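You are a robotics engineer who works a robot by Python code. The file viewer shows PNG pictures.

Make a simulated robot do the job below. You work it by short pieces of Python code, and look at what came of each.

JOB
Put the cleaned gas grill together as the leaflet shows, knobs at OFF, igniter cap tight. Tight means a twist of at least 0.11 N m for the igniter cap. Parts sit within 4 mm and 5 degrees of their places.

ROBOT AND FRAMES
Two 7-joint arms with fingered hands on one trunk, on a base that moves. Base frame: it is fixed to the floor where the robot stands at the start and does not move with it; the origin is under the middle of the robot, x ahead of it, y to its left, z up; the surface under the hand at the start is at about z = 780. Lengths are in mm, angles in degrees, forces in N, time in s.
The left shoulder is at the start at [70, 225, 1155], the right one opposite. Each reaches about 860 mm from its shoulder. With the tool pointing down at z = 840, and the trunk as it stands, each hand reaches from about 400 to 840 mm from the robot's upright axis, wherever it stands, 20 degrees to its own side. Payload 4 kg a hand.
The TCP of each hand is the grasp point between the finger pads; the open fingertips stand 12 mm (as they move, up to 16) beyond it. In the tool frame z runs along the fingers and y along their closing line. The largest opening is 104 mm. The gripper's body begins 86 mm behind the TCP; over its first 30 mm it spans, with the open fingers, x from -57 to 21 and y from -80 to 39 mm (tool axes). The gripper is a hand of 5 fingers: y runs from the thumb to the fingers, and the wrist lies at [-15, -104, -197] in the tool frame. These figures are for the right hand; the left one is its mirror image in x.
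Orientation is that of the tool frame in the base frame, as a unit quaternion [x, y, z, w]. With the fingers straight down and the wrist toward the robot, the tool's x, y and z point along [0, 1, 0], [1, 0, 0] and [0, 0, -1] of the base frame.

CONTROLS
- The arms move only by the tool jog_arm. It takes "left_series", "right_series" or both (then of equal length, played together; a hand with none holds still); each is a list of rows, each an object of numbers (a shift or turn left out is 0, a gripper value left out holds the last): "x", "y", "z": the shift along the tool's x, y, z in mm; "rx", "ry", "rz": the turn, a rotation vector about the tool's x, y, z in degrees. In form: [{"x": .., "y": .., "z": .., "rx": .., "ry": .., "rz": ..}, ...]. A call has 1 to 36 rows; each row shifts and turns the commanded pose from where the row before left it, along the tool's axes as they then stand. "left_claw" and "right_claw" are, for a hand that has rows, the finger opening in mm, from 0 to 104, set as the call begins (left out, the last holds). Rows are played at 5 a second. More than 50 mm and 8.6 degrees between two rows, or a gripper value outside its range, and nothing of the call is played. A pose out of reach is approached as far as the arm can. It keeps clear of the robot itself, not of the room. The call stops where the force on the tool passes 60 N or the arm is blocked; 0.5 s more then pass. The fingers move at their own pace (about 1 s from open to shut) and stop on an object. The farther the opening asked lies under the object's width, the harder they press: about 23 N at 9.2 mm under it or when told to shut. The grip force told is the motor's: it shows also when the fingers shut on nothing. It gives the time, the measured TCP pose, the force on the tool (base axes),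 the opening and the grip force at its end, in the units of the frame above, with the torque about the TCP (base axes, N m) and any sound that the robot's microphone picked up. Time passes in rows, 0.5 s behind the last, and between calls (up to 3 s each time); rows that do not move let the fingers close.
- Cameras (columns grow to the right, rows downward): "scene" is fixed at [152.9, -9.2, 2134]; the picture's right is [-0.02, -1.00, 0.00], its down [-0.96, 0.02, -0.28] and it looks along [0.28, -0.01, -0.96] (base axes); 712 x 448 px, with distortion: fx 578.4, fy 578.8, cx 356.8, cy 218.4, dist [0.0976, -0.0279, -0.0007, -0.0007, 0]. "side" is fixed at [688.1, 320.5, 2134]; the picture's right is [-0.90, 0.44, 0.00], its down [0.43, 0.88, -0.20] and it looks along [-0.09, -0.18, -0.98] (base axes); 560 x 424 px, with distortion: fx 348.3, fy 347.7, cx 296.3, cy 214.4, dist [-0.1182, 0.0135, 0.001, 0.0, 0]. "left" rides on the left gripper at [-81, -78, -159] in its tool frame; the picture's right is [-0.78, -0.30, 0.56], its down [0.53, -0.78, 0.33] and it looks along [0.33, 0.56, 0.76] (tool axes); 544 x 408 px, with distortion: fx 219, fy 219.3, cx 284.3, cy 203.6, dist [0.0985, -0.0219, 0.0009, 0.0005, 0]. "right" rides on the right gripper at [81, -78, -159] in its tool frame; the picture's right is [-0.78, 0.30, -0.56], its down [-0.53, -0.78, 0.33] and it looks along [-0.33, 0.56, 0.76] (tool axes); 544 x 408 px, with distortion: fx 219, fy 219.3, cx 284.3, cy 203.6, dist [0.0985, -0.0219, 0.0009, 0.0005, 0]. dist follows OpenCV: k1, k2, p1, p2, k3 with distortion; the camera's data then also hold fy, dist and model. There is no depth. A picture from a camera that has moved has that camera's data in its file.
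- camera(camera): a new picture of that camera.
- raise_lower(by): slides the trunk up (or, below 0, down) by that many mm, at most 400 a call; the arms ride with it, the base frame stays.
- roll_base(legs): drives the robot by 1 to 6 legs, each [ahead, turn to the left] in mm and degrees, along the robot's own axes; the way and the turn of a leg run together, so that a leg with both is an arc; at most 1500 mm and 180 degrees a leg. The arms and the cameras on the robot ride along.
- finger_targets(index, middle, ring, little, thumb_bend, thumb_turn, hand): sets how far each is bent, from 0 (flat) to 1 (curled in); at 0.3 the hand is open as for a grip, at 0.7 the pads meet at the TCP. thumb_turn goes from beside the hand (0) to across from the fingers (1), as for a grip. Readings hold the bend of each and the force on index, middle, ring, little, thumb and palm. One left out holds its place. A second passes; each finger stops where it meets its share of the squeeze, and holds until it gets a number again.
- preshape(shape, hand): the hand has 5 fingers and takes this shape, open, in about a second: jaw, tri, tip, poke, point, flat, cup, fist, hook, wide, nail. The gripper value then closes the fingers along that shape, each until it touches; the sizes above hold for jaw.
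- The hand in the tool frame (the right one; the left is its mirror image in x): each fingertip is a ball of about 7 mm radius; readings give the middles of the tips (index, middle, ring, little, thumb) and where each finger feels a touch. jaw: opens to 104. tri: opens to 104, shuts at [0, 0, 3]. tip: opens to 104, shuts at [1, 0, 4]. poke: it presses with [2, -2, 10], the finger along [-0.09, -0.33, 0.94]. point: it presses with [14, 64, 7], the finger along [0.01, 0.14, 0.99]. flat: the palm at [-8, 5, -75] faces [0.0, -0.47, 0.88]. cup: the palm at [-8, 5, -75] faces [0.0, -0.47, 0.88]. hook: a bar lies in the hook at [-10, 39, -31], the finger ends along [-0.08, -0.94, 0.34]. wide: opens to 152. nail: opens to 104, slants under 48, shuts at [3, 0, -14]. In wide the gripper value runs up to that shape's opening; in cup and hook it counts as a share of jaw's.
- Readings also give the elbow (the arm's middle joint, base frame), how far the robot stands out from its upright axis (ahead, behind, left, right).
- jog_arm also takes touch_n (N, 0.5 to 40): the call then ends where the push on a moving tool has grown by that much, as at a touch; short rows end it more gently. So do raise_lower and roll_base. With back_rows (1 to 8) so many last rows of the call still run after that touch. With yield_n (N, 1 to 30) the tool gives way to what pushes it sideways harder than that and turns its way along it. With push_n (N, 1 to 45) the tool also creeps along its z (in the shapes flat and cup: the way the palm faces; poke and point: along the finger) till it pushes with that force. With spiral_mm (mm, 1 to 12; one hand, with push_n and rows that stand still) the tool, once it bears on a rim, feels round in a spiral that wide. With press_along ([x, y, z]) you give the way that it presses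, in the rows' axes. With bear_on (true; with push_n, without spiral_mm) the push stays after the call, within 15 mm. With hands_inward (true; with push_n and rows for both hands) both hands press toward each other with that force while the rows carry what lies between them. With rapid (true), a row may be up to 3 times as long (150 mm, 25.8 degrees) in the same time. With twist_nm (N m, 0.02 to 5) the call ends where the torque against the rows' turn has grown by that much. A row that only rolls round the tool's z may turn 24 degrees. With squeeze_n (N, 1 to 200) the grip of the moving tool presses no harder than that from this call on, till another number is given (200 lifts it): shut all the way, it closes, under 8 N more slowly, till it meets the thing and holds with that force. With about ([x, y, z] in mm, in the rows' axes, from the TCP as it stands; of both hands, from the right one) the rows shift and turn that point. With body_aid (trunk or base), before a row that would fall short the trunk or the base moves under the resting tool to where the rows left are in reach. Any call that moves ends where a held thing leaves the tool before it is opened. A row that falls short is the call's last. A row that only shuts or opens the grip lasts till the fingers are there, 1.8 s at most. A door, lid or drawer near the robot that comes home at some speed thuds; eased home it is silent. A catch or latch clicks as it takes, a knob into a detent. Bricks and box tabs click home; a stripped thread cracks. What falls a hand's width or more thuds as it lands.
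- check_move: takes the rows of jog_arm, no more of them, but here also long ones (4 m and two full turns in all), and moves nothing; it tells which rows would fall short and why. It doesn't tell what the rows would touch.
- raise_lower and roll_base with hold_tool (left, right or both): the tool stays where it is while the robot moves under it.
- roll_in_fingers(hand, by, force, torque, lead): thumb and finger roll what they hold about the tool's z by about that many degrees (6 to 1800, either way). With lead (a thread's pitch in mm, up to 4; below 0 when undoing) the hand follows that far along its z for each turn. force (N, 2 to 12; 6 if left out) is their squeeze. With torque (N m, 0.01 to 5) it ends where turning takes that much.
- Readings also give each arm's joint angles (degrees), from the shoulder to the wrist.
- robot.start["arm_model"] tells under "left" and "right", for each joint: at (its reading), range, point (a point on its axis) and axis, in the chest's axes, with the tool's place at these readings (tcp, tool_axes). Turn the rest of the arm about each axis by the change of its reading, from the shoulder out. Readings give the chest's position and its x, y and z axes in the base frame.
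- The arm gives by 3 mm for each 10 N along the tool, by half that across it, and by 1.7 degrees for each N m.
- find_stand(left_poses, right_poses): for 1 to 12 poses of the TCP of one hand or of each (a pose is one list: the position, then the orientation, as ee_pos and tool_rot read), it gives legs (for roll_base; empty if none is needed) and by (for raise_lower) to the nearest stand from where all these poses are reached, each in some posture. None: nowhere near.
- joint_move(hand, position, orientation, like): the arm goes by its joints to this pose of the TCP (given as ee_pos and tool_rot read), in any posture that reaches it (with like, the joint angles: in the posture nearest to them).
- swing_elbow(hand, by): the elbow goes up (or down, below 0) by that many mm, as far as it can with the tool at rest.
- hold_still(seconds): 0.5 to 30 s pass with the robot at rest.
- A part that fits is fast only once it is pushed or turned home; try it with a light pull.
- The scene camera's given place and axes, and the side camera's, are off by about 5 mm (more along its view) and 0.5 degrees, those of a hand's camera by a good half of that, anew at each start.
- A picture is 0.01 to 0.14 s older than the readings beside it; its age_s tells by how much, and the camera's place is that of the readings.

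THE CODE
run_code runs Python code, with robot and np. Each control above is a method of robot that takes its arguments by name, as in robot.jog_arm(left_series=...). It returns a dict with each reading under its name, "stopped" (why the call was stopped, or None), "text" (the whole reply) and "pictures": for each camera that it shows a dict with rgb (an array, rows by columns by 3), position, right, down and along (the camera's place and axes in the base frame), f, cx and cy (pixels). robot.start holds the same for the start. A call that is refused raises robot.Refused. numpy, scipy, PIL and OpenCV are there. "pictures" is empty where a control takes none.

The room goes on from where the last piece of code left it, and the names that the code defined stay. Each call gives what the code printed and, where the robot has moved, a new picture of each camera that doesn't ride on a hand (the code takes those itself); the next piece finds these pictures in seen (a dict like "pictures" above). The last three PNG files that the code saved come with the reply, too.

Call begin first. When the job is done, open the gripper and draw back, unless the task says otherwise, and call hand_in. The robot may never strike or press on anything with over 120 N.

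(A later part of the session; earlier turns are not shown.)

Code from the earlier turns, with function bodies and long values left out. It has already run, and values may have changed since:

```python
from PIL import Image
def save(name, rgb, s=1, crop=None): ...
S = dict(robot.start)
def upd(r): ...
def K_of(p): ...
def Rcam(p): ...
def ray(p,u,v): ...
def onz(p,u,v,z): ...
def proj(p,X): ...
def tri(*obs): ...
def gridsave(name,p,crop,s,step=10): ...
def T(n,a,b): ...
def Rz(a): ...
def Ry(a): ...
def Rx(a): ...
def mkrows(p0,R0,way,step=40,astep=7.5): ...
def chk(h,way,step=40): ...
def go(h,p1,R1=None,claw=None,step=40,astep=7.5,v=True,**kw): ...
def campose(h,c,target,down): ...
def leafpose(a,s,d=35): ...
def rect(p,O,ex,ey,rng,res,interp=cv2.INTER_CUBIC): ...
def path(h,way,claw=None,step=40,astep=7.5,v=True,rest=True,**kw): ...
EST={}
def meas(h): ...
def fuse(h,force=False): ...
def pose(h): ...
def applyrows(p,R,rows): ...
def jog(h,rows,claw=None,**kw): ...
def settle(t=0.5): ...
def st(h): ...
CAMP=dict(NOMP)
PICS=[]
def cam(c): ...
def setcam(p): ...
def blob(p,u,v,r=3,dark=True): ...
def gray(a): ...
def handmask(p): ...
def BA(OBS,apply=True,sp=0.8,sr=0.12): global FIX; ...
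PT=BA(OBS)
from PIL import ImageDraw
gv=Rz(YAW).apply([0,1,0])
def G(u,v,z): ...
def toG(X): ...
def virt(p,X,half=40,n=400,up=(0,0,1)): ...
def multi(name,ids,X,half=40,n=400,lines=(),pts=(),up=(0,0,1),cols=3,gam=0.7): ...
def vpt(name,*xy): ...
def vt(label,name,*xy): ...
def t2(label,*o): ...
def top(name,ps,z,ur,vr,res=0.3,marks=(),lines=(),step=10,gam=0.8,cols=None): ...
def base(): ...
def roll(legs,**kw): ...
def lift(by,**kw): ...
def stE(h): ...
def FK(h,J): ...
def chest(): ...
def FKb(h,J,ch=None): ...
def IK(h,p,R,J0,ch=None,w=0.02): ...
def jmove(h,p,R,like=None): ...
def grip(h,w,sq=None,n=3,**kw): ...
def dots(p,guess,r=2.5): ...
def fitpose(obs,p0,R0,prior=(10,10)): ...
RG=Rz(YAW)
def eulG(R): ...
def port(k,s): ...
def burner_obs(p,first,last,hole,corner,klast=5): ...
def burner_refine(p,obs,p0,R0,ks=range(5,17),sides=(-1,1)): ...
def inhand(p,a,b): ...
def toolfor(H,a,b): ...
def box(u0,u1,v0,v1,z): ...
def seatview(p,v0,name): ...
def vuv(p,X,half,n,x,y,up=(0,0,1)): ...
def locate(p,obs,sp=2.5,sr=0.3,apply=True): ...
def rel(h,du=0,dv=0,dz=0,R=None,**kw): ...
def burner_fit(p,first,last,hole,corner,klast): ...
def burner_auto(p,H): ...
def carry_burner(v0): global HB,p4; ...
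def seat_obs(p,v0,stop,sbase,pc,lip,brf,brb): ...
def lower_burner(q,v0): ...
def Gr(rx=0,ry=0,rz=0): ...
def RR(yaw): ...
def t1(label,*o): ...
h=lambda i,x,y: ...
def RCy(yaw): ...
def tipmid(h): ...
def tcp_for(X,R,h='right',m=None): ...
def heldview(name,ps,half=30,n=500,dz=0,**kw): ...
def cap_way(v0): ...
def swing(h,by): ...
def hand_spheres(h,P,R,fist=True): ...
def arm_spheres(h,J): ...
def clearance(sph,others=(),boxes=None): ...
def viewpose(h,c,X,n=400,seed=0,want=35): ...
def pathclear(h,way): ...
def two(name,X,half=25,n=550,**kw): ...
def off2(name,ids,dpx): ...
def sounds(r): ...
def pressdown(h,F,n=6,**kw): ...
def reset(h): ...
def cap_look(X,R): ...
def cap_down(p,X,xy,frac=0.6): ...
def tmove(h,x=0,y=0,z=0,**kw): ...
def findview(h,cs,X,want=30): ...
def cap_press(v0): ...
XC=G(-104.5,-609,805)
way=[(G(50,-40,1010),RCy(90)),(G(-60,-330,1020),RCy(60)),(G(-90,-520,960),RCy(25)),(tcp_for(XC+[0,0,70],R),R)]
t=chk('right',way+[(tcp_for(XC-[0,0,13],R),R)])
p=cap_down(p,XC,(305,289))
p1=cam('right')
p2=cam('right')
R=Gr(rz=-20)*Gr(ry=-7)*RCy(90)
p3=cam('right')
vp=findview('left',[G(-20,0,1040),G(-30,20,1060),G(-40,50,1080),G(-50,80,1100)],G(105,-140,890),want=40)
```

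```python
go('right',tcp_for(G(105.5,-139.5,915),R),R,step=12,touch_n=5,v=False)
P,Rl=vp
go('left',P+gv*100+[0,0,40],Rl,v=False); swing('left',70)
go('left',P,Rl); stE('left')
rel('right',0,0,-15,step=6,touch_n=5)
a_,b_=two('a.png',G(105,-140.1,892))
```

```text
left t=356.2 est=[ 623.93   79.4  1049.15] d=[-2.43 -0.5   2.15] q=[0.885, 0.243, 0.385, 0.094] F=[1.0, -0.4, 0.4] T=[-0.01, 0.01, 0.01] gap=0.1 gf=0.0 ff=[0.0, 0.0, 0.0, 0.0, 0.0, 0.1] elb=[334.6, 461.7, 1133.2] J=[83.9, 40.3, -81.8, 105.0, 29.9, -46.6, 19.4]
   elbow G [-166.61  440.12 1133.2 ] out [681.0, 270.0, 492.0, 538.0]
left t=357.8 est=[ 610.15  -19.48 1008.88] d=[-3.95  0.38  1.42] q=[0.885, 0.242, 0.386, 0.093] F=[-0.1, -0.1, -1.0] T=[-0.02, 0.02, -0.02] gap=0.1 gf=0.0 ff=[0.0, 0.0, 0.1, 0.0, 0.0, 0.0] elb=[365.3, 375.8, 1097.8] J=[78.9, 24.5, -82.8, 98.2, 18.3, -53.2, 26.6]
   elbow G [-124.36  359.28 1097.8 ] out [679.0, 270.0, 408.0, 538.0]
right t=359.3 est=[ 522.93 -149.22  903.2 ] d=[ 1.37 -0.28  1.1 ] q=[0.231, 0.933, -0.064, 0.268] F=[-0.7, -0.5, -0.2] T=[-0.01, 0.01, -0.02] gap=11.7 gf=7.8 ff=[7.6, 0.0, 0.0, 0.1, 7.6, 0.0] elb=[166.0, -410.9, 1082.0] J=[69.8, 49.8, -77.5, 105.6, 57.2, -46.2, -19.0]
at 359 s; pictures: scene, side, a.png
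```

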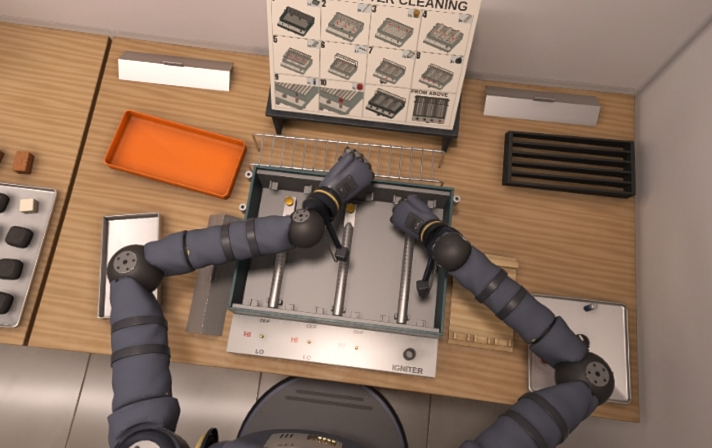

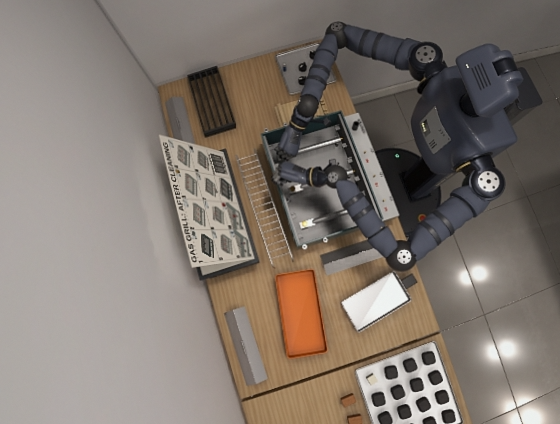

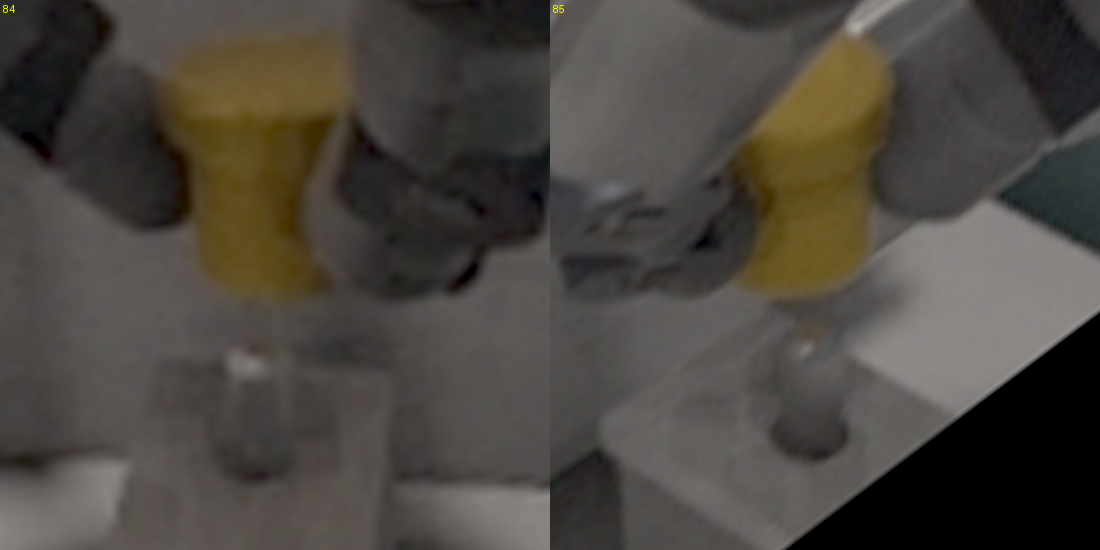

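```python
d=off2('a.png',[a_['id'],b_['id']],[24,-18]); print(d)
rel('right',-d[0]*.85,-d[1]*.85,-3,step=3,touch_n=4)
a_,b_=two('a.png',G(105,-140.1,892))
```

```text
[ 3.76 -1.75]
right t=360.6 est=[ 520.05 -147.38  900.21] d=[ 0.65 -0.62  0.09] q=[0.232, 0.933, -0.064, 0.268] F=[-0.3, -0.3, -0.4] T=[0.02, 0.04, 0.01] gap=11.3 gf=8.0 ff=[7.7, 0.0, 0.1, 0.0, 7.4, 0.0] elb=[164.4, -409.5, 1080.3] J=[69.3, 49.8, -77.5, 106.3, 56.3, -46.2, -18.1]
at 361 s; pictures: scene, side, a.png
```

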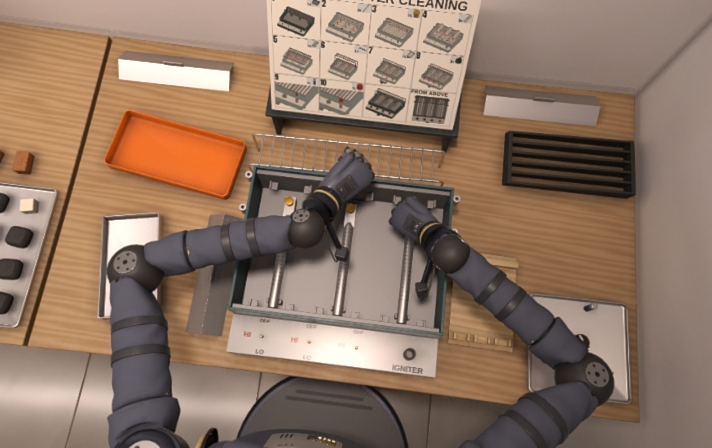

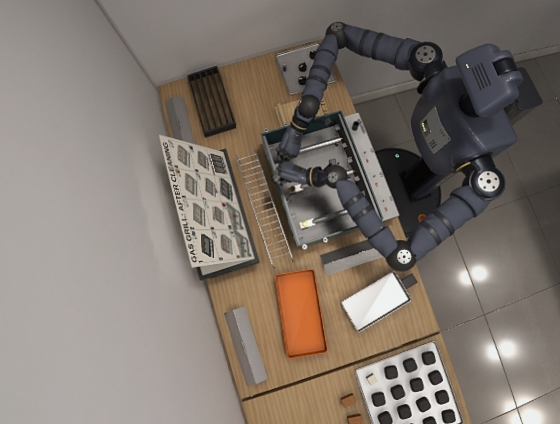

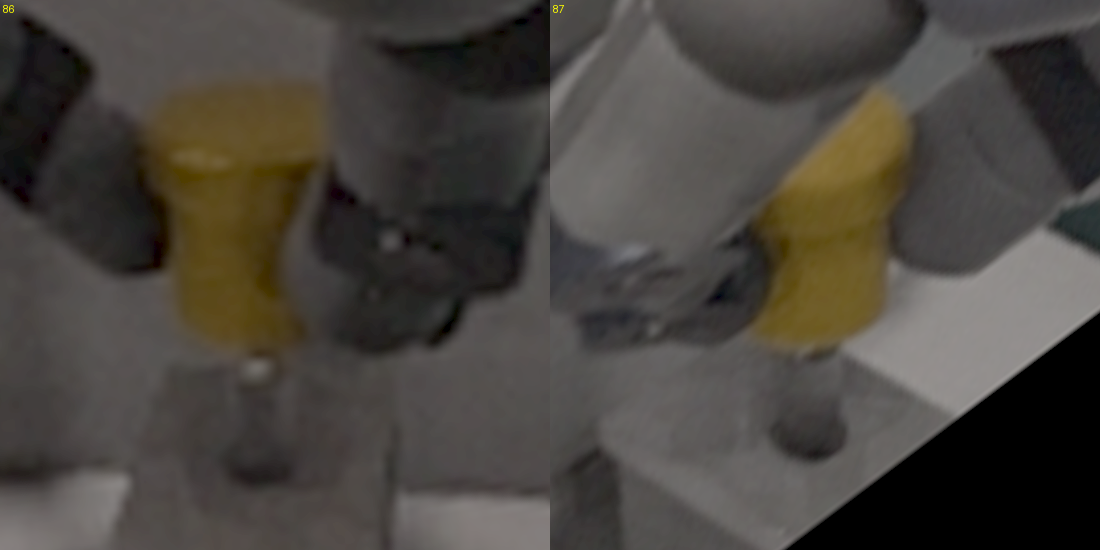

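```python
z0=pose('right')[0][2]
r=rel('right',0,0,-16.5,step=1.5,touch_n=5); dn=z0-pose('right')[0][2]; print('down',dn,sounds(r))
a_,b_=two('b.png',G(105,-140.1,885))
if dn>13: cap_press(-140.1)
```

```text
right t=363.8 est=[ 520.08 -147.37  883.9 ] d=[0.22 0.07 1.3 ] q=[0.231, 0.933, -0.064, 0.268] F=[-1.0, -1.0, -0.5] T=[0.01, 0.0, 0.01] gap=12.9 gf=3.5 ff=[4.0, 0.0, 0.0, 0.1, 4.7, 0.0] elb=[163.3, -410.5, 1069.9] J=[67.4, 49.5, -77.9, 105.5, 54.3, -44.7, -17.8]
down 16.314872422600843 []
right t=366.0 est=[ 520.08 -147.37  883.9 ] d=[0.42 0.37 1.3 ] q=[0.231, 0.933, -0.064, 0.268] F=[0.2, -0.3, 0.0] T=[0.0, 0.0, 0.0] gap=29.7 gf=0.1 ff=[0.0, 0.0, 0.0, 0.0, 0.0, 0.0] elb=[161.4, -408.1, 1072.0] J=[67.4, 49.4, -77.9, 105.5, 54.2, -44.7, -17.8]
   tips [[0.7, 22.2, 3.9], [-8.7, -4.3, -47.1], [-24.6, -6.6, -56.2], [-35.7, -8.8, -61.9], [0.1, -21.6, 2.8]]
[]
right t=370.5 est=[ 520.13 -147.23  908.9 ] d=[ 0.57  1.33 -0.1 ] q=[0.231, 0.933, -0.064, 0.268] F=[0.3, -0.6, 0.6] T=[0.01, -0.02, 0.03] gap=0.0 gf=8.0 ff=[0.1, 0.0, 0.0, 0.1, 0.0, 0.0] elb=[165.5, -410.8, 1080.1] J=[69.7, 49.7, -76.8, 106.7, 56.8, -47.3, -18.2]
   tips [[2.4, 4.0, 3.9], [-9.3, -2.8, -58.5], [-24.7, -5.5, -64.7], [-36.0, -7.5, -69.2], [-0.8, -4.9, 3.4]]
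STOPPED stopped in row 6 (right hand): the force on the tool changed by as much as was asked; the commanded pose now lies on the row's line, as far along as the tool got
right t=373.7 est=[ 520.26 -146.99  901.6 ] d=[-0.06 -0.91 -0.2 ] q=[0.23, 0.933, -0.065, 0.268] F=[0.2, -1.2, 1.3] T=[0.0, -0.01, 0.0] gap=0.0 gf=8.3 ff=[0.0, 0.1, 0.0, 0.0, 0.0, 0.0] elb=[163.3, -409.9, 1077.1] J=[69.0, 49.7, -76.9, 106.6, 56.1, -46.8, -18.0]
   err [ 0.   0.  -6.7]
['heard: snap', "stopped in row 6 (right hand): the force on the tool changed by as much as was asked; the commanded pose now lies on the row's line, as far along as the tool got"]
ball mid [ 102.95 -137.74  898.72]
right t=375.4 est=[ 521.66 -145.18  899.07] d=[-1.46  0.28  3.13] q=[0.231, 0.932, -0.064, 0.272] F=[-4.3, -0.9, 11.3] T=[-0.13, 0.02, -0.05] gap=0.0 gf=7.9 ff=[0.0, 0.0, 0.1, 0.0, 16.1, 0.1] elb=[161.8, -408.3, 1075.6] J=[68.5, 49.5, -76.9, 106.6, 55.2, -46.4, -17.7]
[]
at 378 s; pictures: scene, side, b.png, a.png
```

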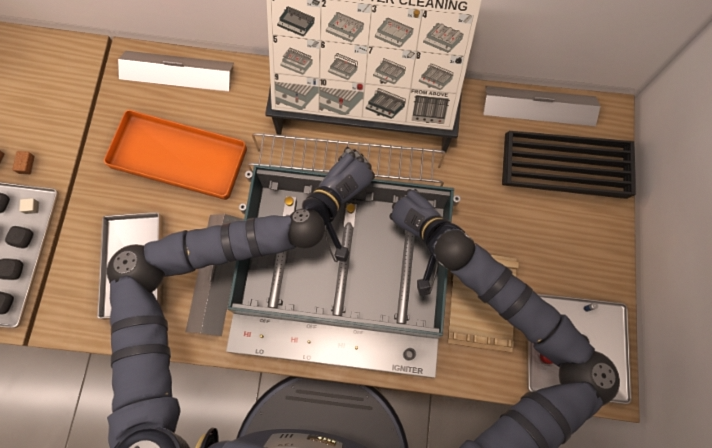

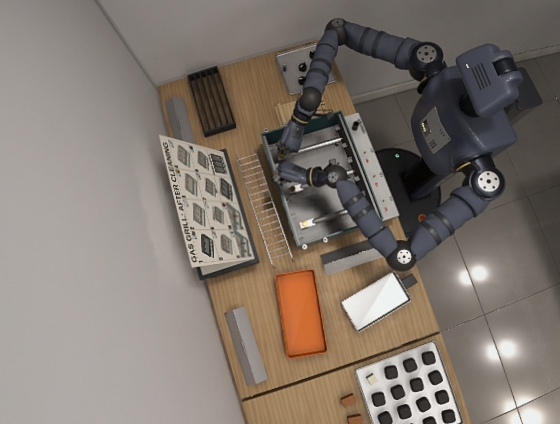

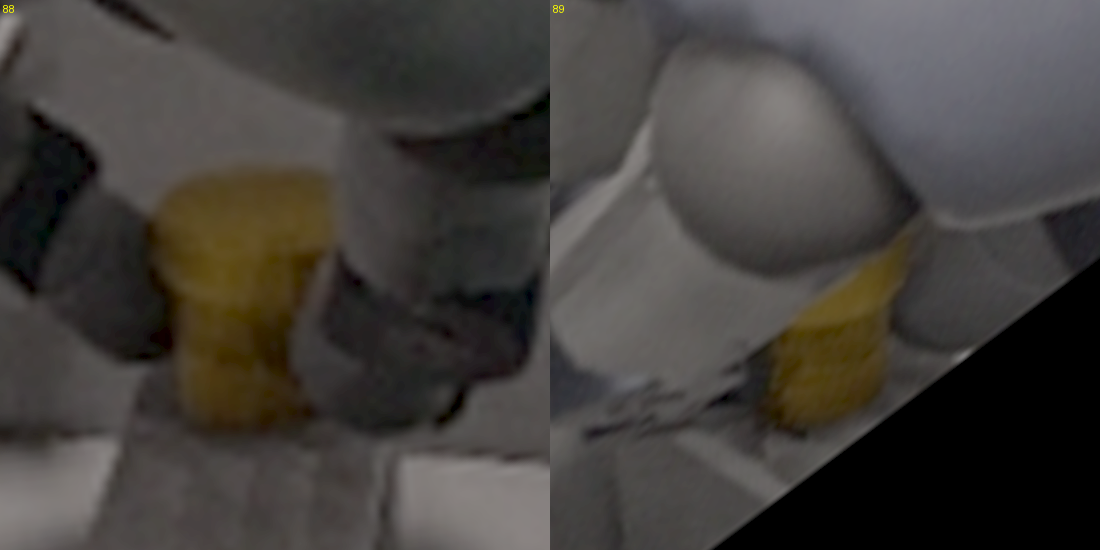

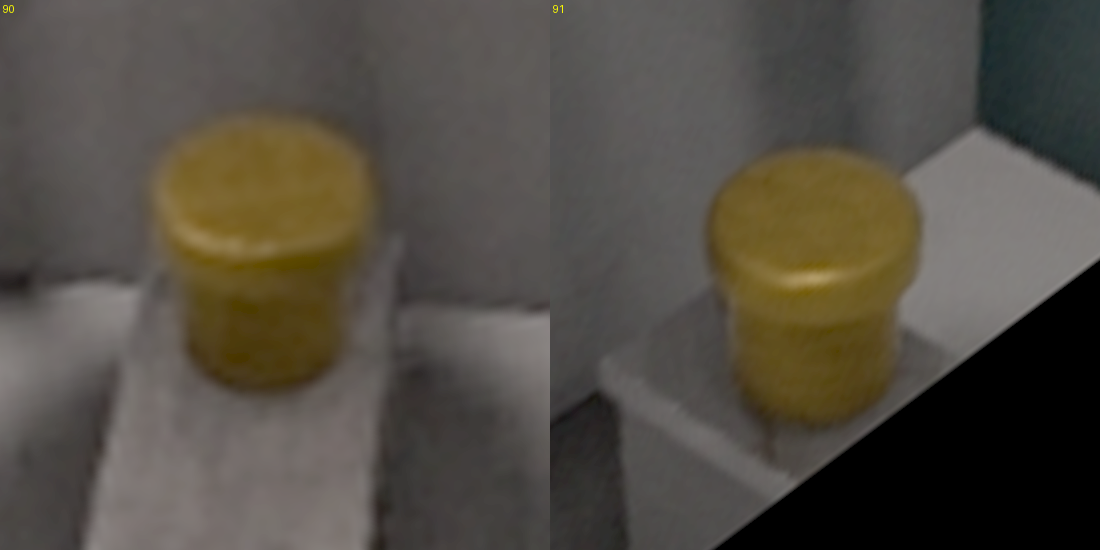

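```python
path('right',[(G(60,-150,1040),R),(G(0,-380,1080),RR(45))],v=False)
path('left',[(G(150,100,1080),Rl),(G(60,330,1050),RR(-60))]); pT=[cam('left')]
upd(robot.preshape(shape='jaw',hand='left')); settle()
go('left',G(0,330,960),RR(-85),claw=30); stE('left'); pT.append(cam('left'))
save('a.png',pT[0]['rgb'],2); save('b.png',pT[1]['rgb'],2); print([p['id'] for p in pT])
scC=cam('scene'); sdC=cam('side')
top('c.png',[pT[0],pT[1],scC],800,(-230,110),(220,360),0.36)
```

```text
left t=386.0 est=[ 543.51  321.55 1050.01] d=[-4.11  2.25  0.09] q=[0.982, 0.191, 0.003, 0.001] F=[-0.4, -0.1, -0.3] T=[0.0, 0.02, -0.02] gap=0.1 gf=0.1 ff=[0.1, 0.1, 0.0, 0.0, 0.0, 0.0] elb=[245.0, 567.5, 1169.1] J=[90.2, 64.3, -75.3, 88.0, 111.1, -74.5, -36.5]
left t=390.2 est=[483.98 329.63 960.23] d=[-5.48 -0.13  2.87] q=[1.0, -0.022, 0.001, -0.002] F=[-0.5, 0.4, -0.4] T=[-0.01, 0.01, -0.02] gap=29.2 gf=0.1 ff=[0.0, 0.1, 0.1, 0.0, 0.1, 0.0] elb=[224.3, 579.5, 1130.9] J=[78.8, 68.6, -74.4, 93.1, 118.7, -77.4, -62.9]
   elbow G [-292.11  541.58 1130.9 ] out [558.0, 270.0, 593.0, 608.0]
[92, 93]
at 391 s; pictures: scene, side, a.png, b.png, c.png
```

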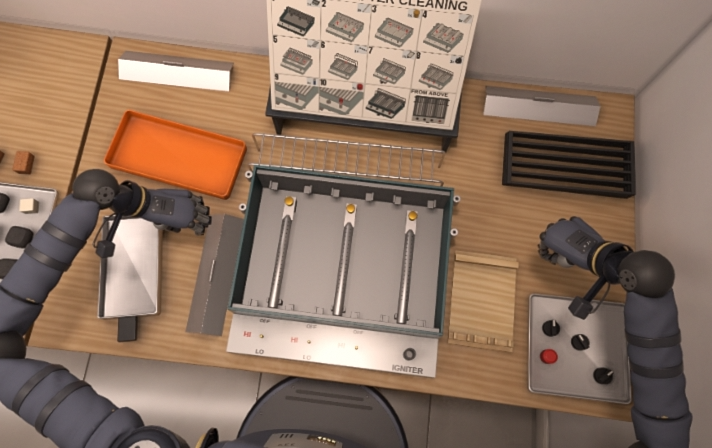

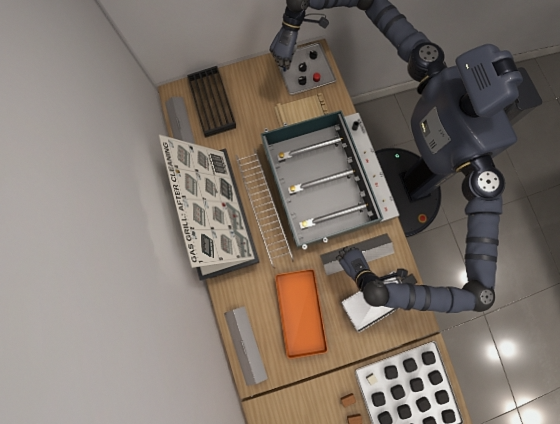

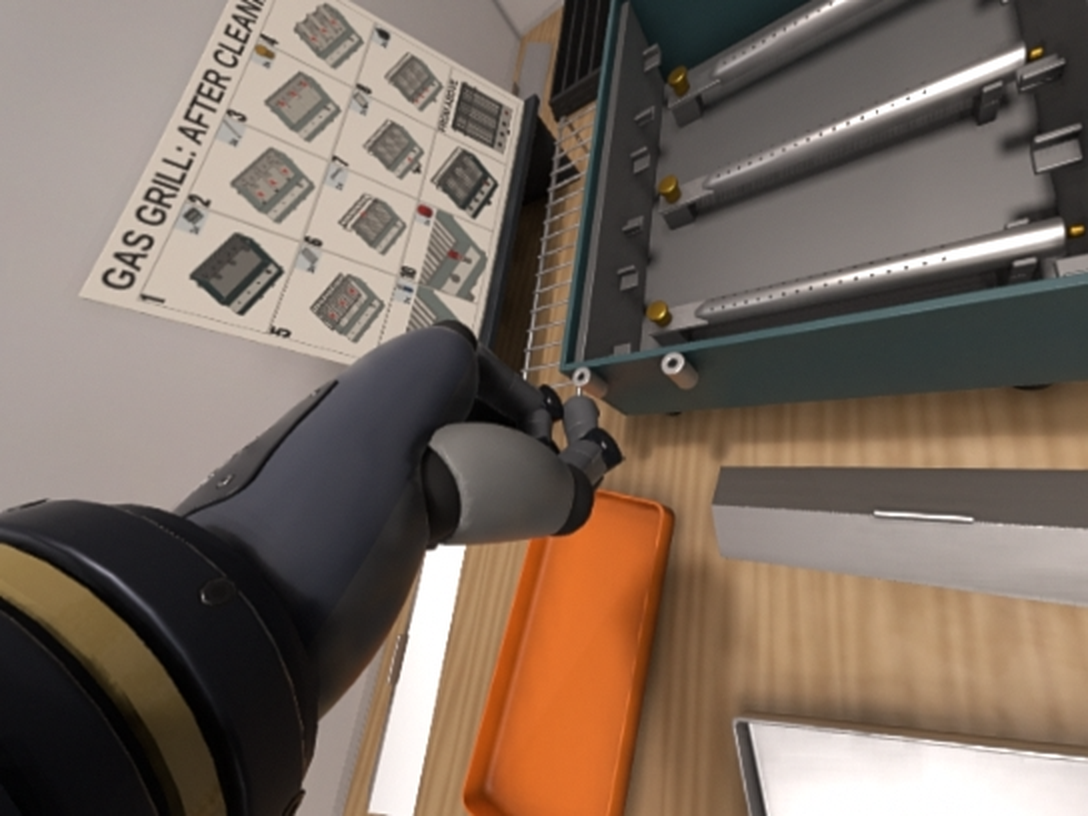

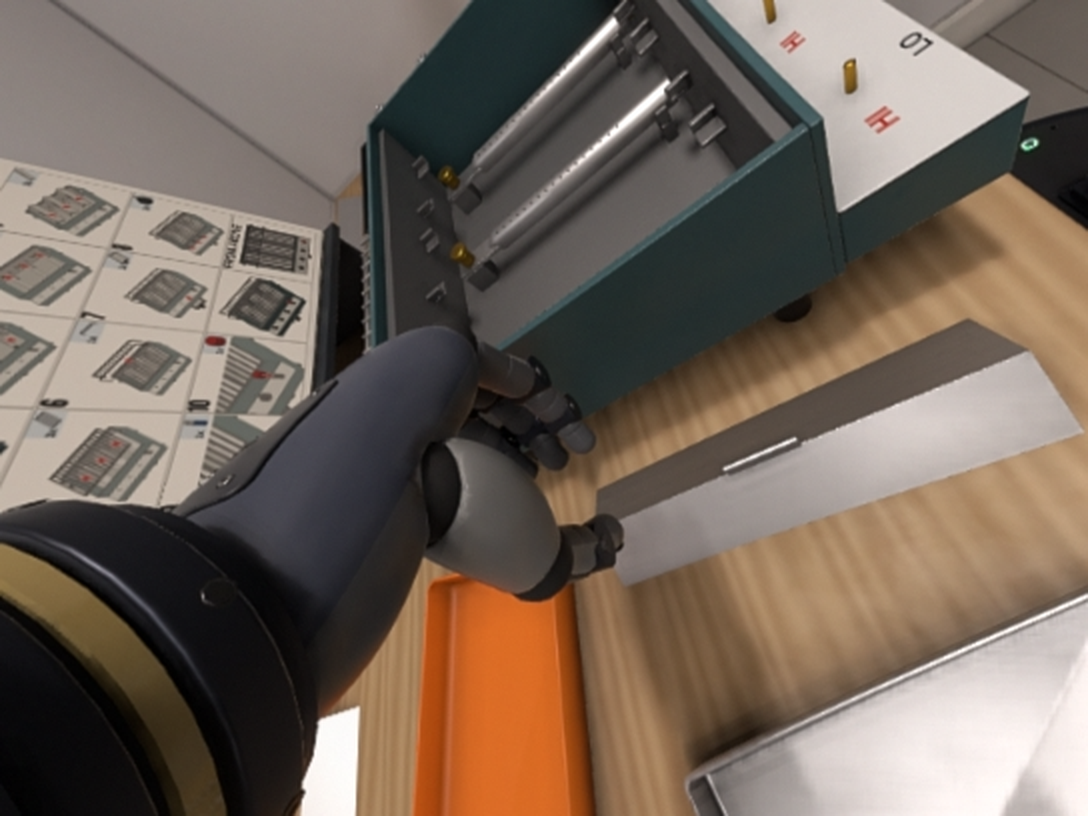

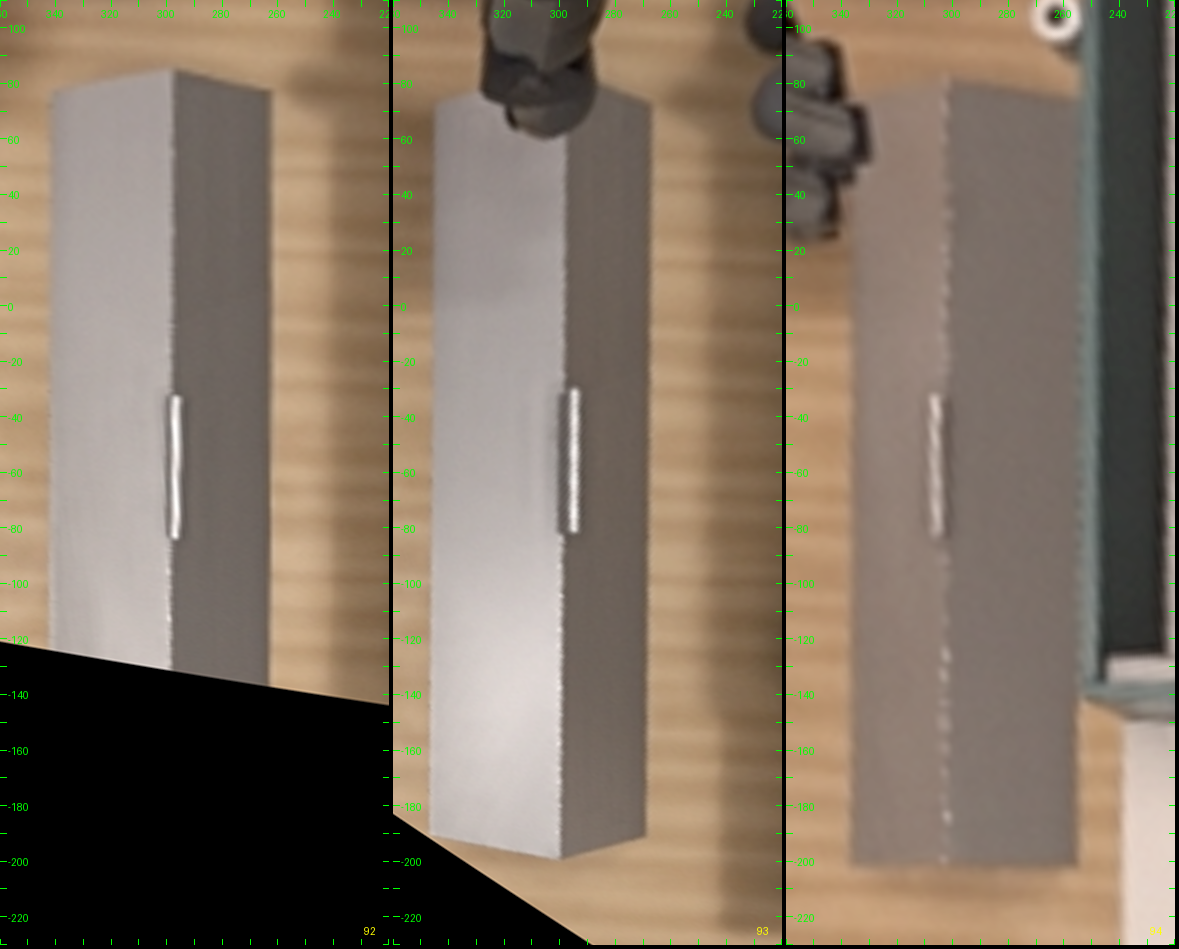

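```python
_jog=jog
def jog(h,rows,claw=None,**kw):
    r=_jog(h,rows,claw,**kw); L=sum(np.linalg.norm([w.get('x',0),w.get('y',0),w.get('z',0)])+3*np.linalg.norm([w.get('rx',0),w.get('ry',0),w.get('rz',0)]) for w in rows)
    EST[h]['P']=EST[h]['P']+np.eye(3)*min(2.0,0.006*L+0.02); return r
H=lambda i,x,y:(i,x/2-.25,y/2-.25)
def m2(i,x,y): return (x/2-.25,y/2-.25)
q=locate(PICS[92],[(G(60,226.4,955),*m2(92,673,362),.6),(G(134.2,226.3,955),*m2(92,582,376),.6),(G(105,141,892),*m2(92,657,311),.8),(G(105,0.4,892),*m2(92,667,184),.8),(G(105,-140,892),*m2(92,677,75),.8),(PT['lTL'],*m2(92,79,295),.7),(G(156.5,217.6,955),*m2(92,559,372),1)],sp=4); PICS[92]=q
q=locate(PICS[93],[(G(105,0.4,892),*m2(93,459,252),.8),(G(105,-140,892),*m2(93,447,174),.8),(G(-197.3,149.7,909.5),*m2(93,850,63),.8),(G(-156.5,217.6,955),*m2(93,824,123),1),(G(156.5,-217.6,955),*m2(93,368,124),1)],sp=4); PICS[93]=q
sc=scC['id']
def sp(u,v,z=800): return (sc,*proj(scC,G(u,v,z))[0])
t1('right back',H(92,721,467),H(93,597,491),H(51,868,490))
t1('left back',H(92,721,555),H(93,625,587),H(51,785,627))
t1('ridge back',H(92,713,505),H(51,803,556),sp(83,301.5))
t1('ridge front',H(93,1031,351),sp(-201.5,303))
t1('left front',H(93,1083,431),sp(-201.5,336.5))
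t1('right front',H(93,969,319),sp(-201.5,254.5))
t1('fin back',H(92,874,513),H(93,724,470),sp(-32,306))
t1('fin front',H(92,973,519),H(93,797,440),sp(-83,306))
multi('a.png',[8,10,12,44,41,92],G(490,-440,820),150,400)
```

```text
shift G [-2.86 -0.57  1.33] rot [ 0.15 -0.12  0.02] sd [0.83 0.84 1.78 0.23 0.2  0.15] res [[-0.2, -0.0], [-0.1, -0.2], [0.2, 0.1], [0.4, 0.3], [0.2, 0.3], [-0.3, 0.2], [0.6, -1.4]]
shift G [-2.13 -2.19  4.97] rot [0.14 0.05 0.33] sd [1.77 1.59 2.27 0.26 0.26 0.26] res [[0.2, 0.1], [-0.4, 0.0], [0.2, 0.6], [-0.3, -3.5], [-0.0, 0.4]]
right back G [ 77.71 259.96 788.04] [0.9, 1.2, 2.0]
left back G [ 78.36 340.34 786.01] [0.7, 1.1, 1.5]
ridge back G [ 79.49 299.68 807.07] [0.4, 1.6, 1.5]
ridge front G [-201.15  299.95  809.01] [1.1, 1.1]
left front G [-200.01  340.57  784.24] [0.7, 0.7]
right front G [-200.28  258.29  782.86] [0.2, 0.2]
fin back G [-35.88 300.   822.98] [0.5, 0.5, 0.4]
fin front G [-84.78 300.05 821.26] [0.3, 1.2, 1.4]
at 391 s; pictures: a.png
```

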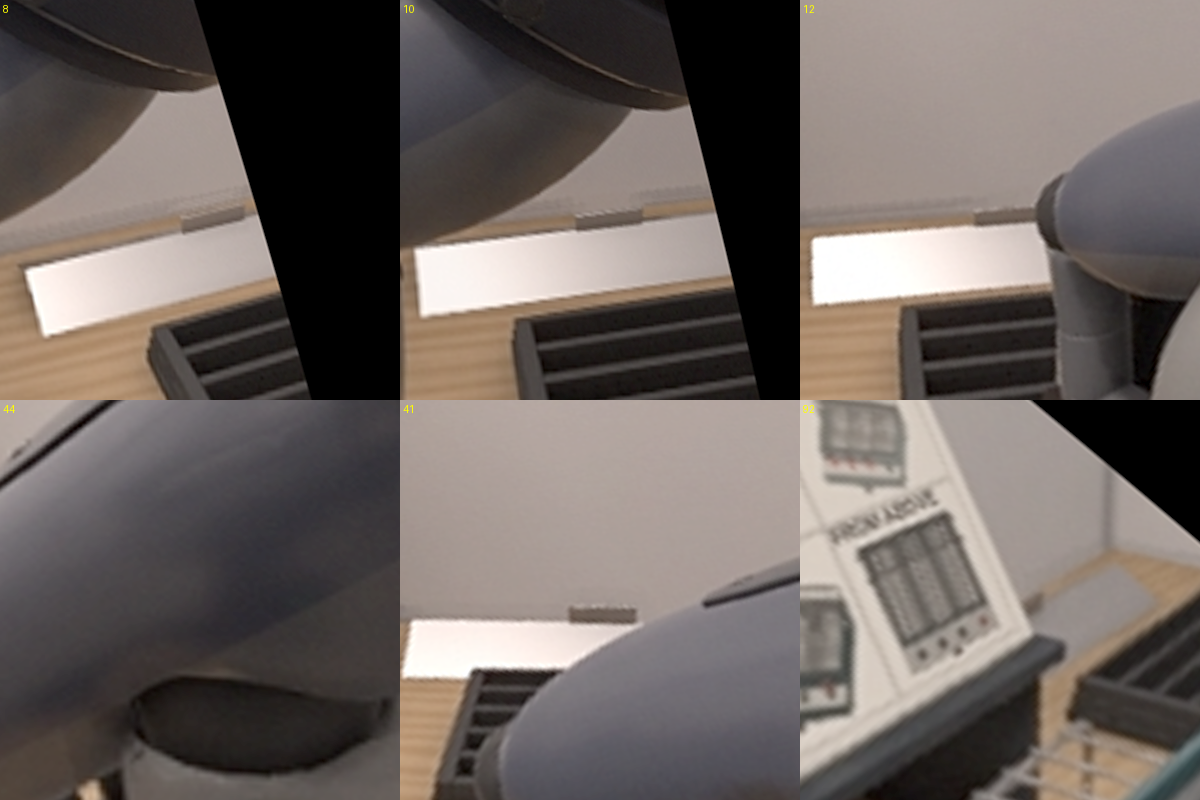

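```python
upd(robot.preshape(shape='tri',hand='left')); settle()
RT=RR(-90)
go('left',G(-60.5,300,900),RT,claw=22,step=30); print(S['left_fingertips'])
go('left',G(-60.5,300,845),RT,step=15); stE('left')
p=cam('left'); save('a.png',p['rgb'],2)
def tentlines(c,R):
    m=[(140,41,0),(140,0,25),(140,-41,0),(-140,-41,0),(-140,0,25),(-140,41,0),(140,41,0)]
    return [[c+R.apply(q) for q in L] for L in (m,[(140,0,25),(25,0,25),(25,0,39),(-25,0,39),(-25,0,25),(-140,0,25)])]
def overlay(name,p,lines,s=2,pts=(),crop=None,gam=0.8):
    a=(255*(np.asarray(p['rgb'])/255.)**gam).astype(np.uint8); im=Image.fromarray(a); im=im.resize((im.width*s,im.height*s),Image.BICUBIC); d=ImageDraw.Draw(im)
    for L in lines:
        Q=np.concatenate([np.linspace(L[i],L[i+1],12) for i in range(len(L)-1)]); uv=(proj(p,Q)+.5)*s; d.line([tuple(q) for q in uv],fill=(0,255,0))
    for X in pts: u,v=(proj(p,X)[0]+.5)*s; d.line([(u-5,v),(u+5,v)],fill=(255,0,255)); d.line([(u,v-5),(u,v+5)],fill=(255,0,255))
    if crop: im=im.crop(tuple(c*s for c in crop))
    im.save(name)
overlay('a.png',p,tentlines(G(-60.5,300,783),RG))
multi('b.png',[p['id']],G(-60.5,300,822),45,700,lines=tentlines(G(-60.5,300,783),RG),pts=[p['P']+p['R'].apply(S['left_fingertips'][k]) for k in (0,1,4)])
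```

```text
left t=396.3 est=[419.68 308.63 900.64] d=[-1.88  0.97  1.76] q=[0.998, -0.069, 0.002, 0.0] F=[0.1, 1.1, 1.2] T=[-0.03, -0.01, -0.04] gap=24.3 gf=4.4 ff=[0.0, 0.0, 0.0, 0.0, 0.1, 0.1] elb=[197.0, 595.1, 1124.4] J=[72.8, 73.7, -79.4, 106.1, 117.1, -67.4, -65.9]
[[-9.5, 17.0, 4.0], [8.4, 17.4, 3.2], [24.8, -7.0, -55.2], [35.8, -8.1, -61.7], [0.2, -19.1, 3.9]]
left t=398.2 est=[420.2  307.84 845.15] d=[-0.4  -1.04  0.35] q=[0.998, -0.069, 0.001, 0.0] F=[-0.3, 0.1, -1.0] T=[0.0, 0.0, 0.02] gap=23.5 gf=0.0 ff=[0.0, 0.0, 0.1, 0.0, 0.0, 0.0] elb=[205.3, 589.6, 1107.4] J=[66.5, 71.6, -81.3, 103.5, 114.8, -61.4, -70.2]
   elbow G [-312.32  548.96 1107.4 ] out [558.0, 270.0, 600.0, 608.0]
at 398 s; pictures: scene, side, a.png, b.png
```

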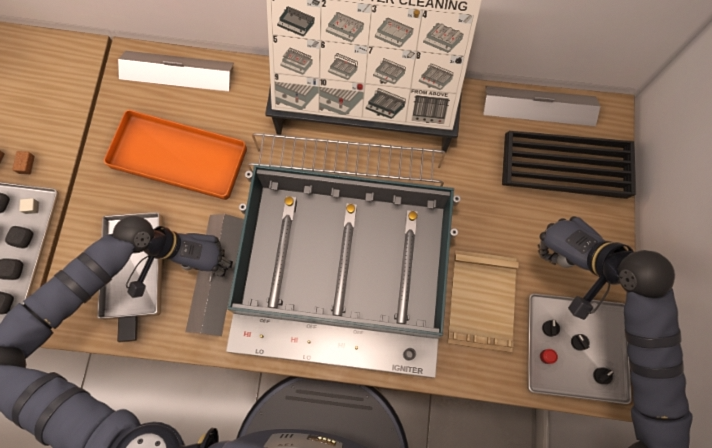

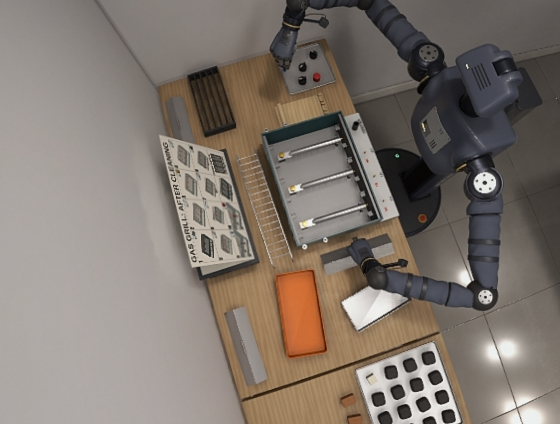

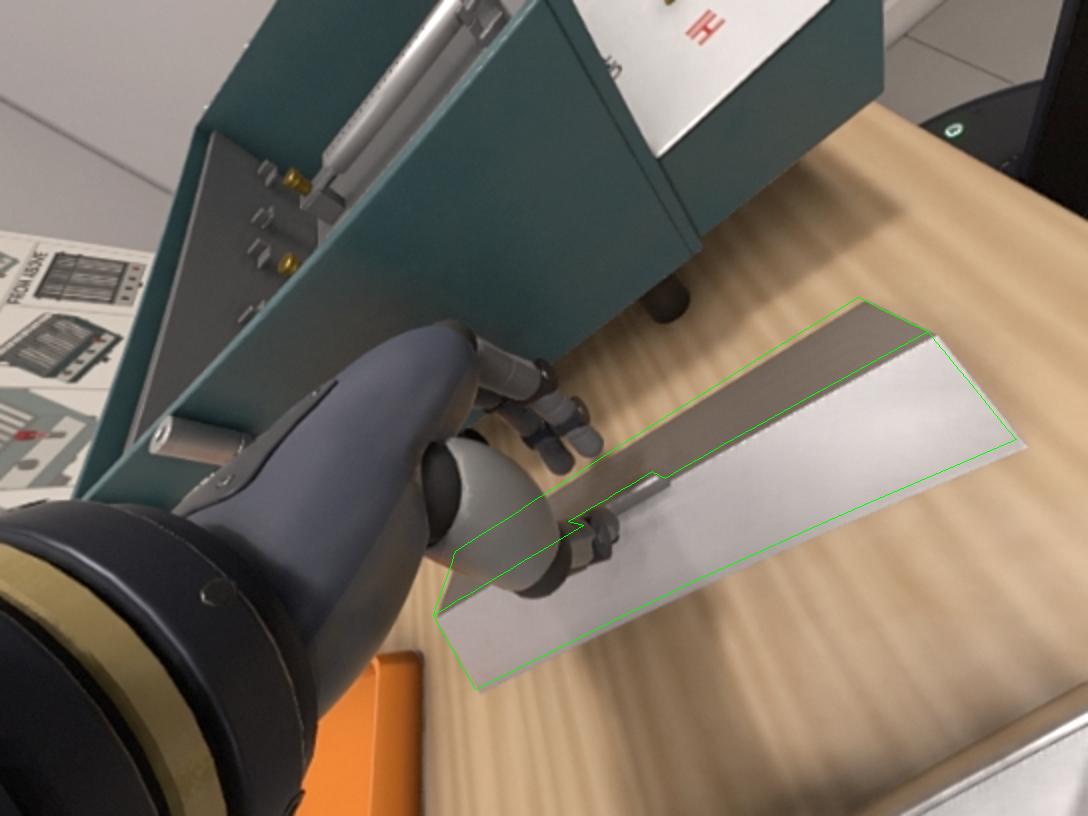

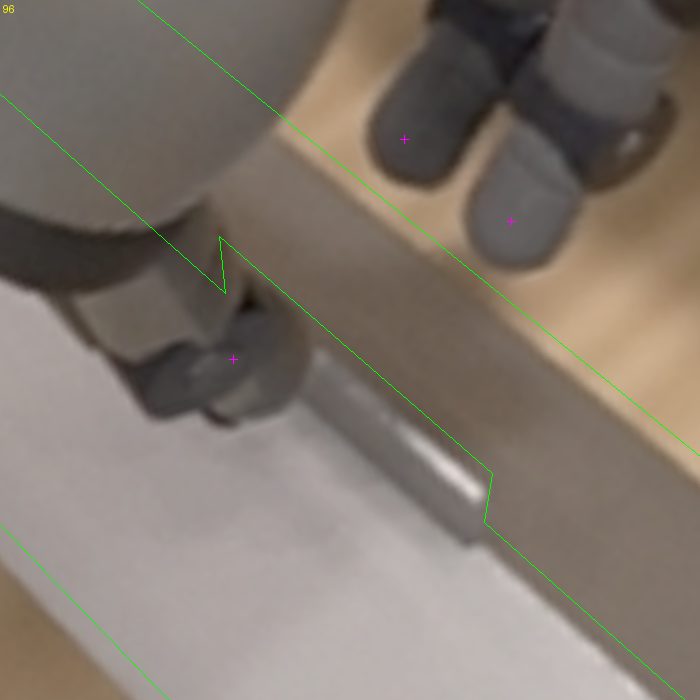

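```python
TM=dict(RF=(-140,-41,1),MF=(-140,0,25),LF=(-140,41,1),RB=(140,-41,1),MB=(140,0,25),LB=(140,41,1),fF=(-25,0,39),fB=(25,0,39))
def tentfit(p,d,c0,R0,prior=(10,10)):
    a,b,rms,sd=fitpose([(p,np.array(TM[k],float),*m2(0,*xy),0.7) for k,xy in d.items()],c0,R0,prior); print('tent',toG(a),eulG(b),'rms',round(rms,2),sd); return a,b
a,b=tentfit(p,dict(RF=(866,301),MF=(938,337),LF=(1026,447),LB=(479,693),MB=(437,617),fF=(655,479)),G(-60.5,300,783),RG,(5,1))
g=toG(a)
r=go('left',G(g[0],g[1]+0.3,818.5+(g[2]-783)*0.5),RT,step=5,touch_n=4)
p0=cam('left')
grip('left',0,18)
p1=cam('left')
rel('left',0,0,25,step=6); p2=cam('left'); save('a.png',p2['rgb'],2)
heldview('b.png',[p0,p1,p2],half=35,n=400)
```

```text
tent [-61.   302.85 781.54] [-0.07  0.59 -0.42] rms 0.69 [0.41 0.38 0.76 0.71 0.41 0.17]
left t=402.4 est=[419.59 311.5  817.72] d=[-1.89  0.1  -0.12] q=[0.998, -0.069, 0.001, 0.0] F=[0.5, -0.5, 0.3] T=[-0.04, 0.02, 0.01] gap=23.5 gf=0.0 ff=[0.0, 0.0, 0.0, 0.0, 0.1, 0.1] elb=[205.7, 587.6, 1097.9] J=[63.2, 70.8, -82.0, 101.3, 114.4, -58.9, -73.4]
left t=404.9 est=[419.59 311.5  817.72] d=[-1.79 -0.4  -0.02] q=[0.998, -0.068, 0.001, 0.001] F=[0.4, -1.3, -0.3] T=[0.02, 0.03, -0.03] gap=0.1 gf=17.8 ff=[9.4, 8.2, 0.0, 0.0, 17.0, 0.1] elb=[204.9, 588.6, 1100.7] J=[63.2, 70.7, -82.0, 101.3, 114.5, -58.9, -73.4]
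   tips [[-10.4, 3.1, 4.2], [6.0, 2.7, 3.8], [25.3, -6.0, -64.0], [36.1, -6.5, -69.6], [-0.9, -8.8, 2.6]]
left t=407.0 est=[419.08 311.37 842.29] d=[-1.38 -0.37 -1.19] q=[0.998, -0.069, 0.001, 0.0] F=[0.2, -0.2, -2.8] T=[0.0, 0.02, 0.04] gap=0.1 gf=18.2 ff=[8.2, 8.5, 0.1, 0.1, 16.8, 0.1] elb=[203.5, 591.0, 1104.2] J=[65.0, 72.0, -80.4, 103.1, 114.8, -61.4, -71.1]
at 407 s; pictures: scene, side, a.png, b.png
```

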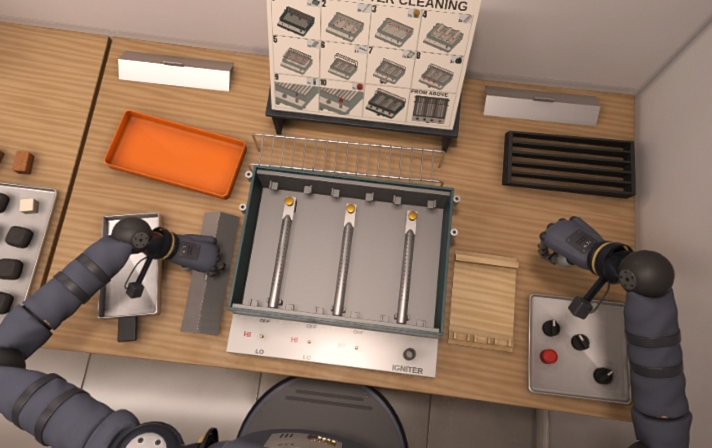

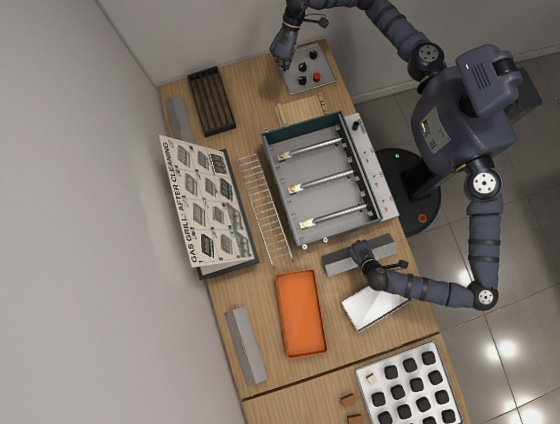

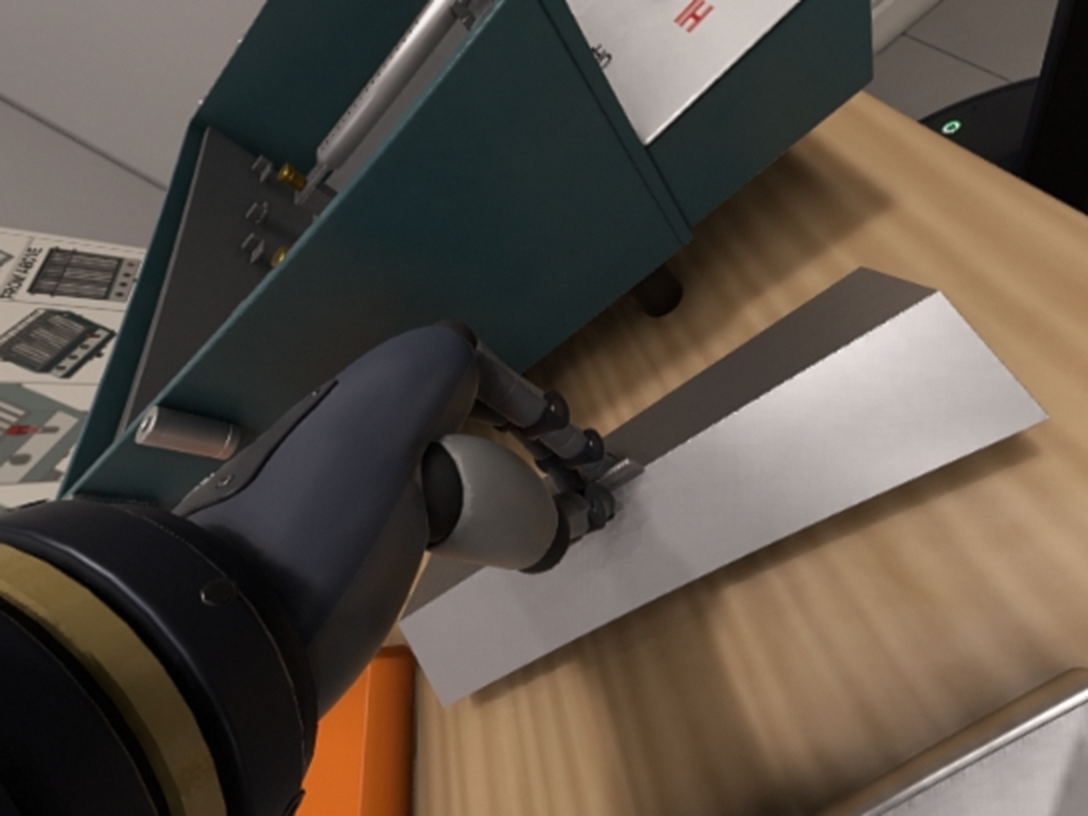

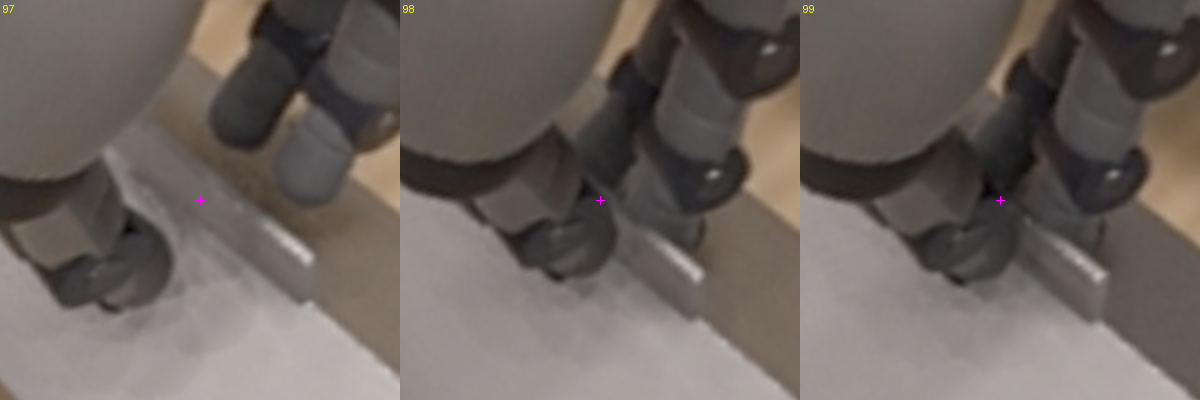

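```python
a,b=tentfit(p2,dict(RF=(863,266),MF=(941,291),LF=(1049,416),LB=(446,707),MB=(399,623),fF=(632,459)),G(-61,304,806),RG)
HT=inhand(p2,a,b); print(HT[0])
P,R=pose('left'); tp,tR=toolfor(HT,G(0,0.4,965),RG)
way=[(np.array([P[0],P[1],1030]),R),(tp+[0,0,30],tR),(tp,tR)]
print(chk('left',way+[(tp-[0,0,70],tR)])[:200])
path('left',way,step=25); stE('left')
p3=cam('left')
def grill_lines():
    L=[box(-156.5,156.5,-217.6,217.6,955),box(-152.3,152.3,-213.2,213.2,955),[G(-143.2,-211.6,944),G(-143.2,211.6,944)],[G(143.2,-211.6,944),G(143.2,211.6,944)]]
    return L
def brackets(v0): return [box(s*126,s*143,v0+t*44,v0+t*47.3,902.7) for s in (1,-1) for t in (1,-1)]
def held(p,H): return p['P']+p['R'].apply(H[0]),p['R']*H[1]
overlay('a.png',p3,tentlines(*held(p3,HT))+grill_lines()+brackets(0.4)+brackets(141))
```

```text
tent [-64.47 306.95 805.39] [2.12 0.46 0.53] rms 0.89 [0.33 0.29 0.74 0.69 0.34 0.15]
[-2.29 -4.07 36.9 ]
every row is in reach
left fingertips at the last pose, as now bent (base frame): [[429.0, -2.0, 928.0], [446.0, -4.0, 928.0], [464.0, 3.0, 997.0], [476.0, 3.0, 1002.0], [439.0, 10.0, 928.0]]
left t=414.9 est=[ 440.34   -1.06 1002.44] d=[-0.14 -1.14  0.36] q=[0.997, -0.075, 0.003, 0.02] F=[-1.0, 1.0, -2.7] T=[0.01, 0.03, 0.04] gap=0.1 gf=17.4 ff=[5.8, 9.9, 0.1, 0.1, 15.6, 0.0] elb=[365.7, 394.3, 1143.2] J=[88.1, 28.0, -79.6, 93.8, 105.8, -64.0, -27.7]
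   elbow G [-126.51  377.66 1143.2 ] out [566.0, 270.0, 432.0, 608.0]
at 415 s; pictures: scene, side, a.png
```

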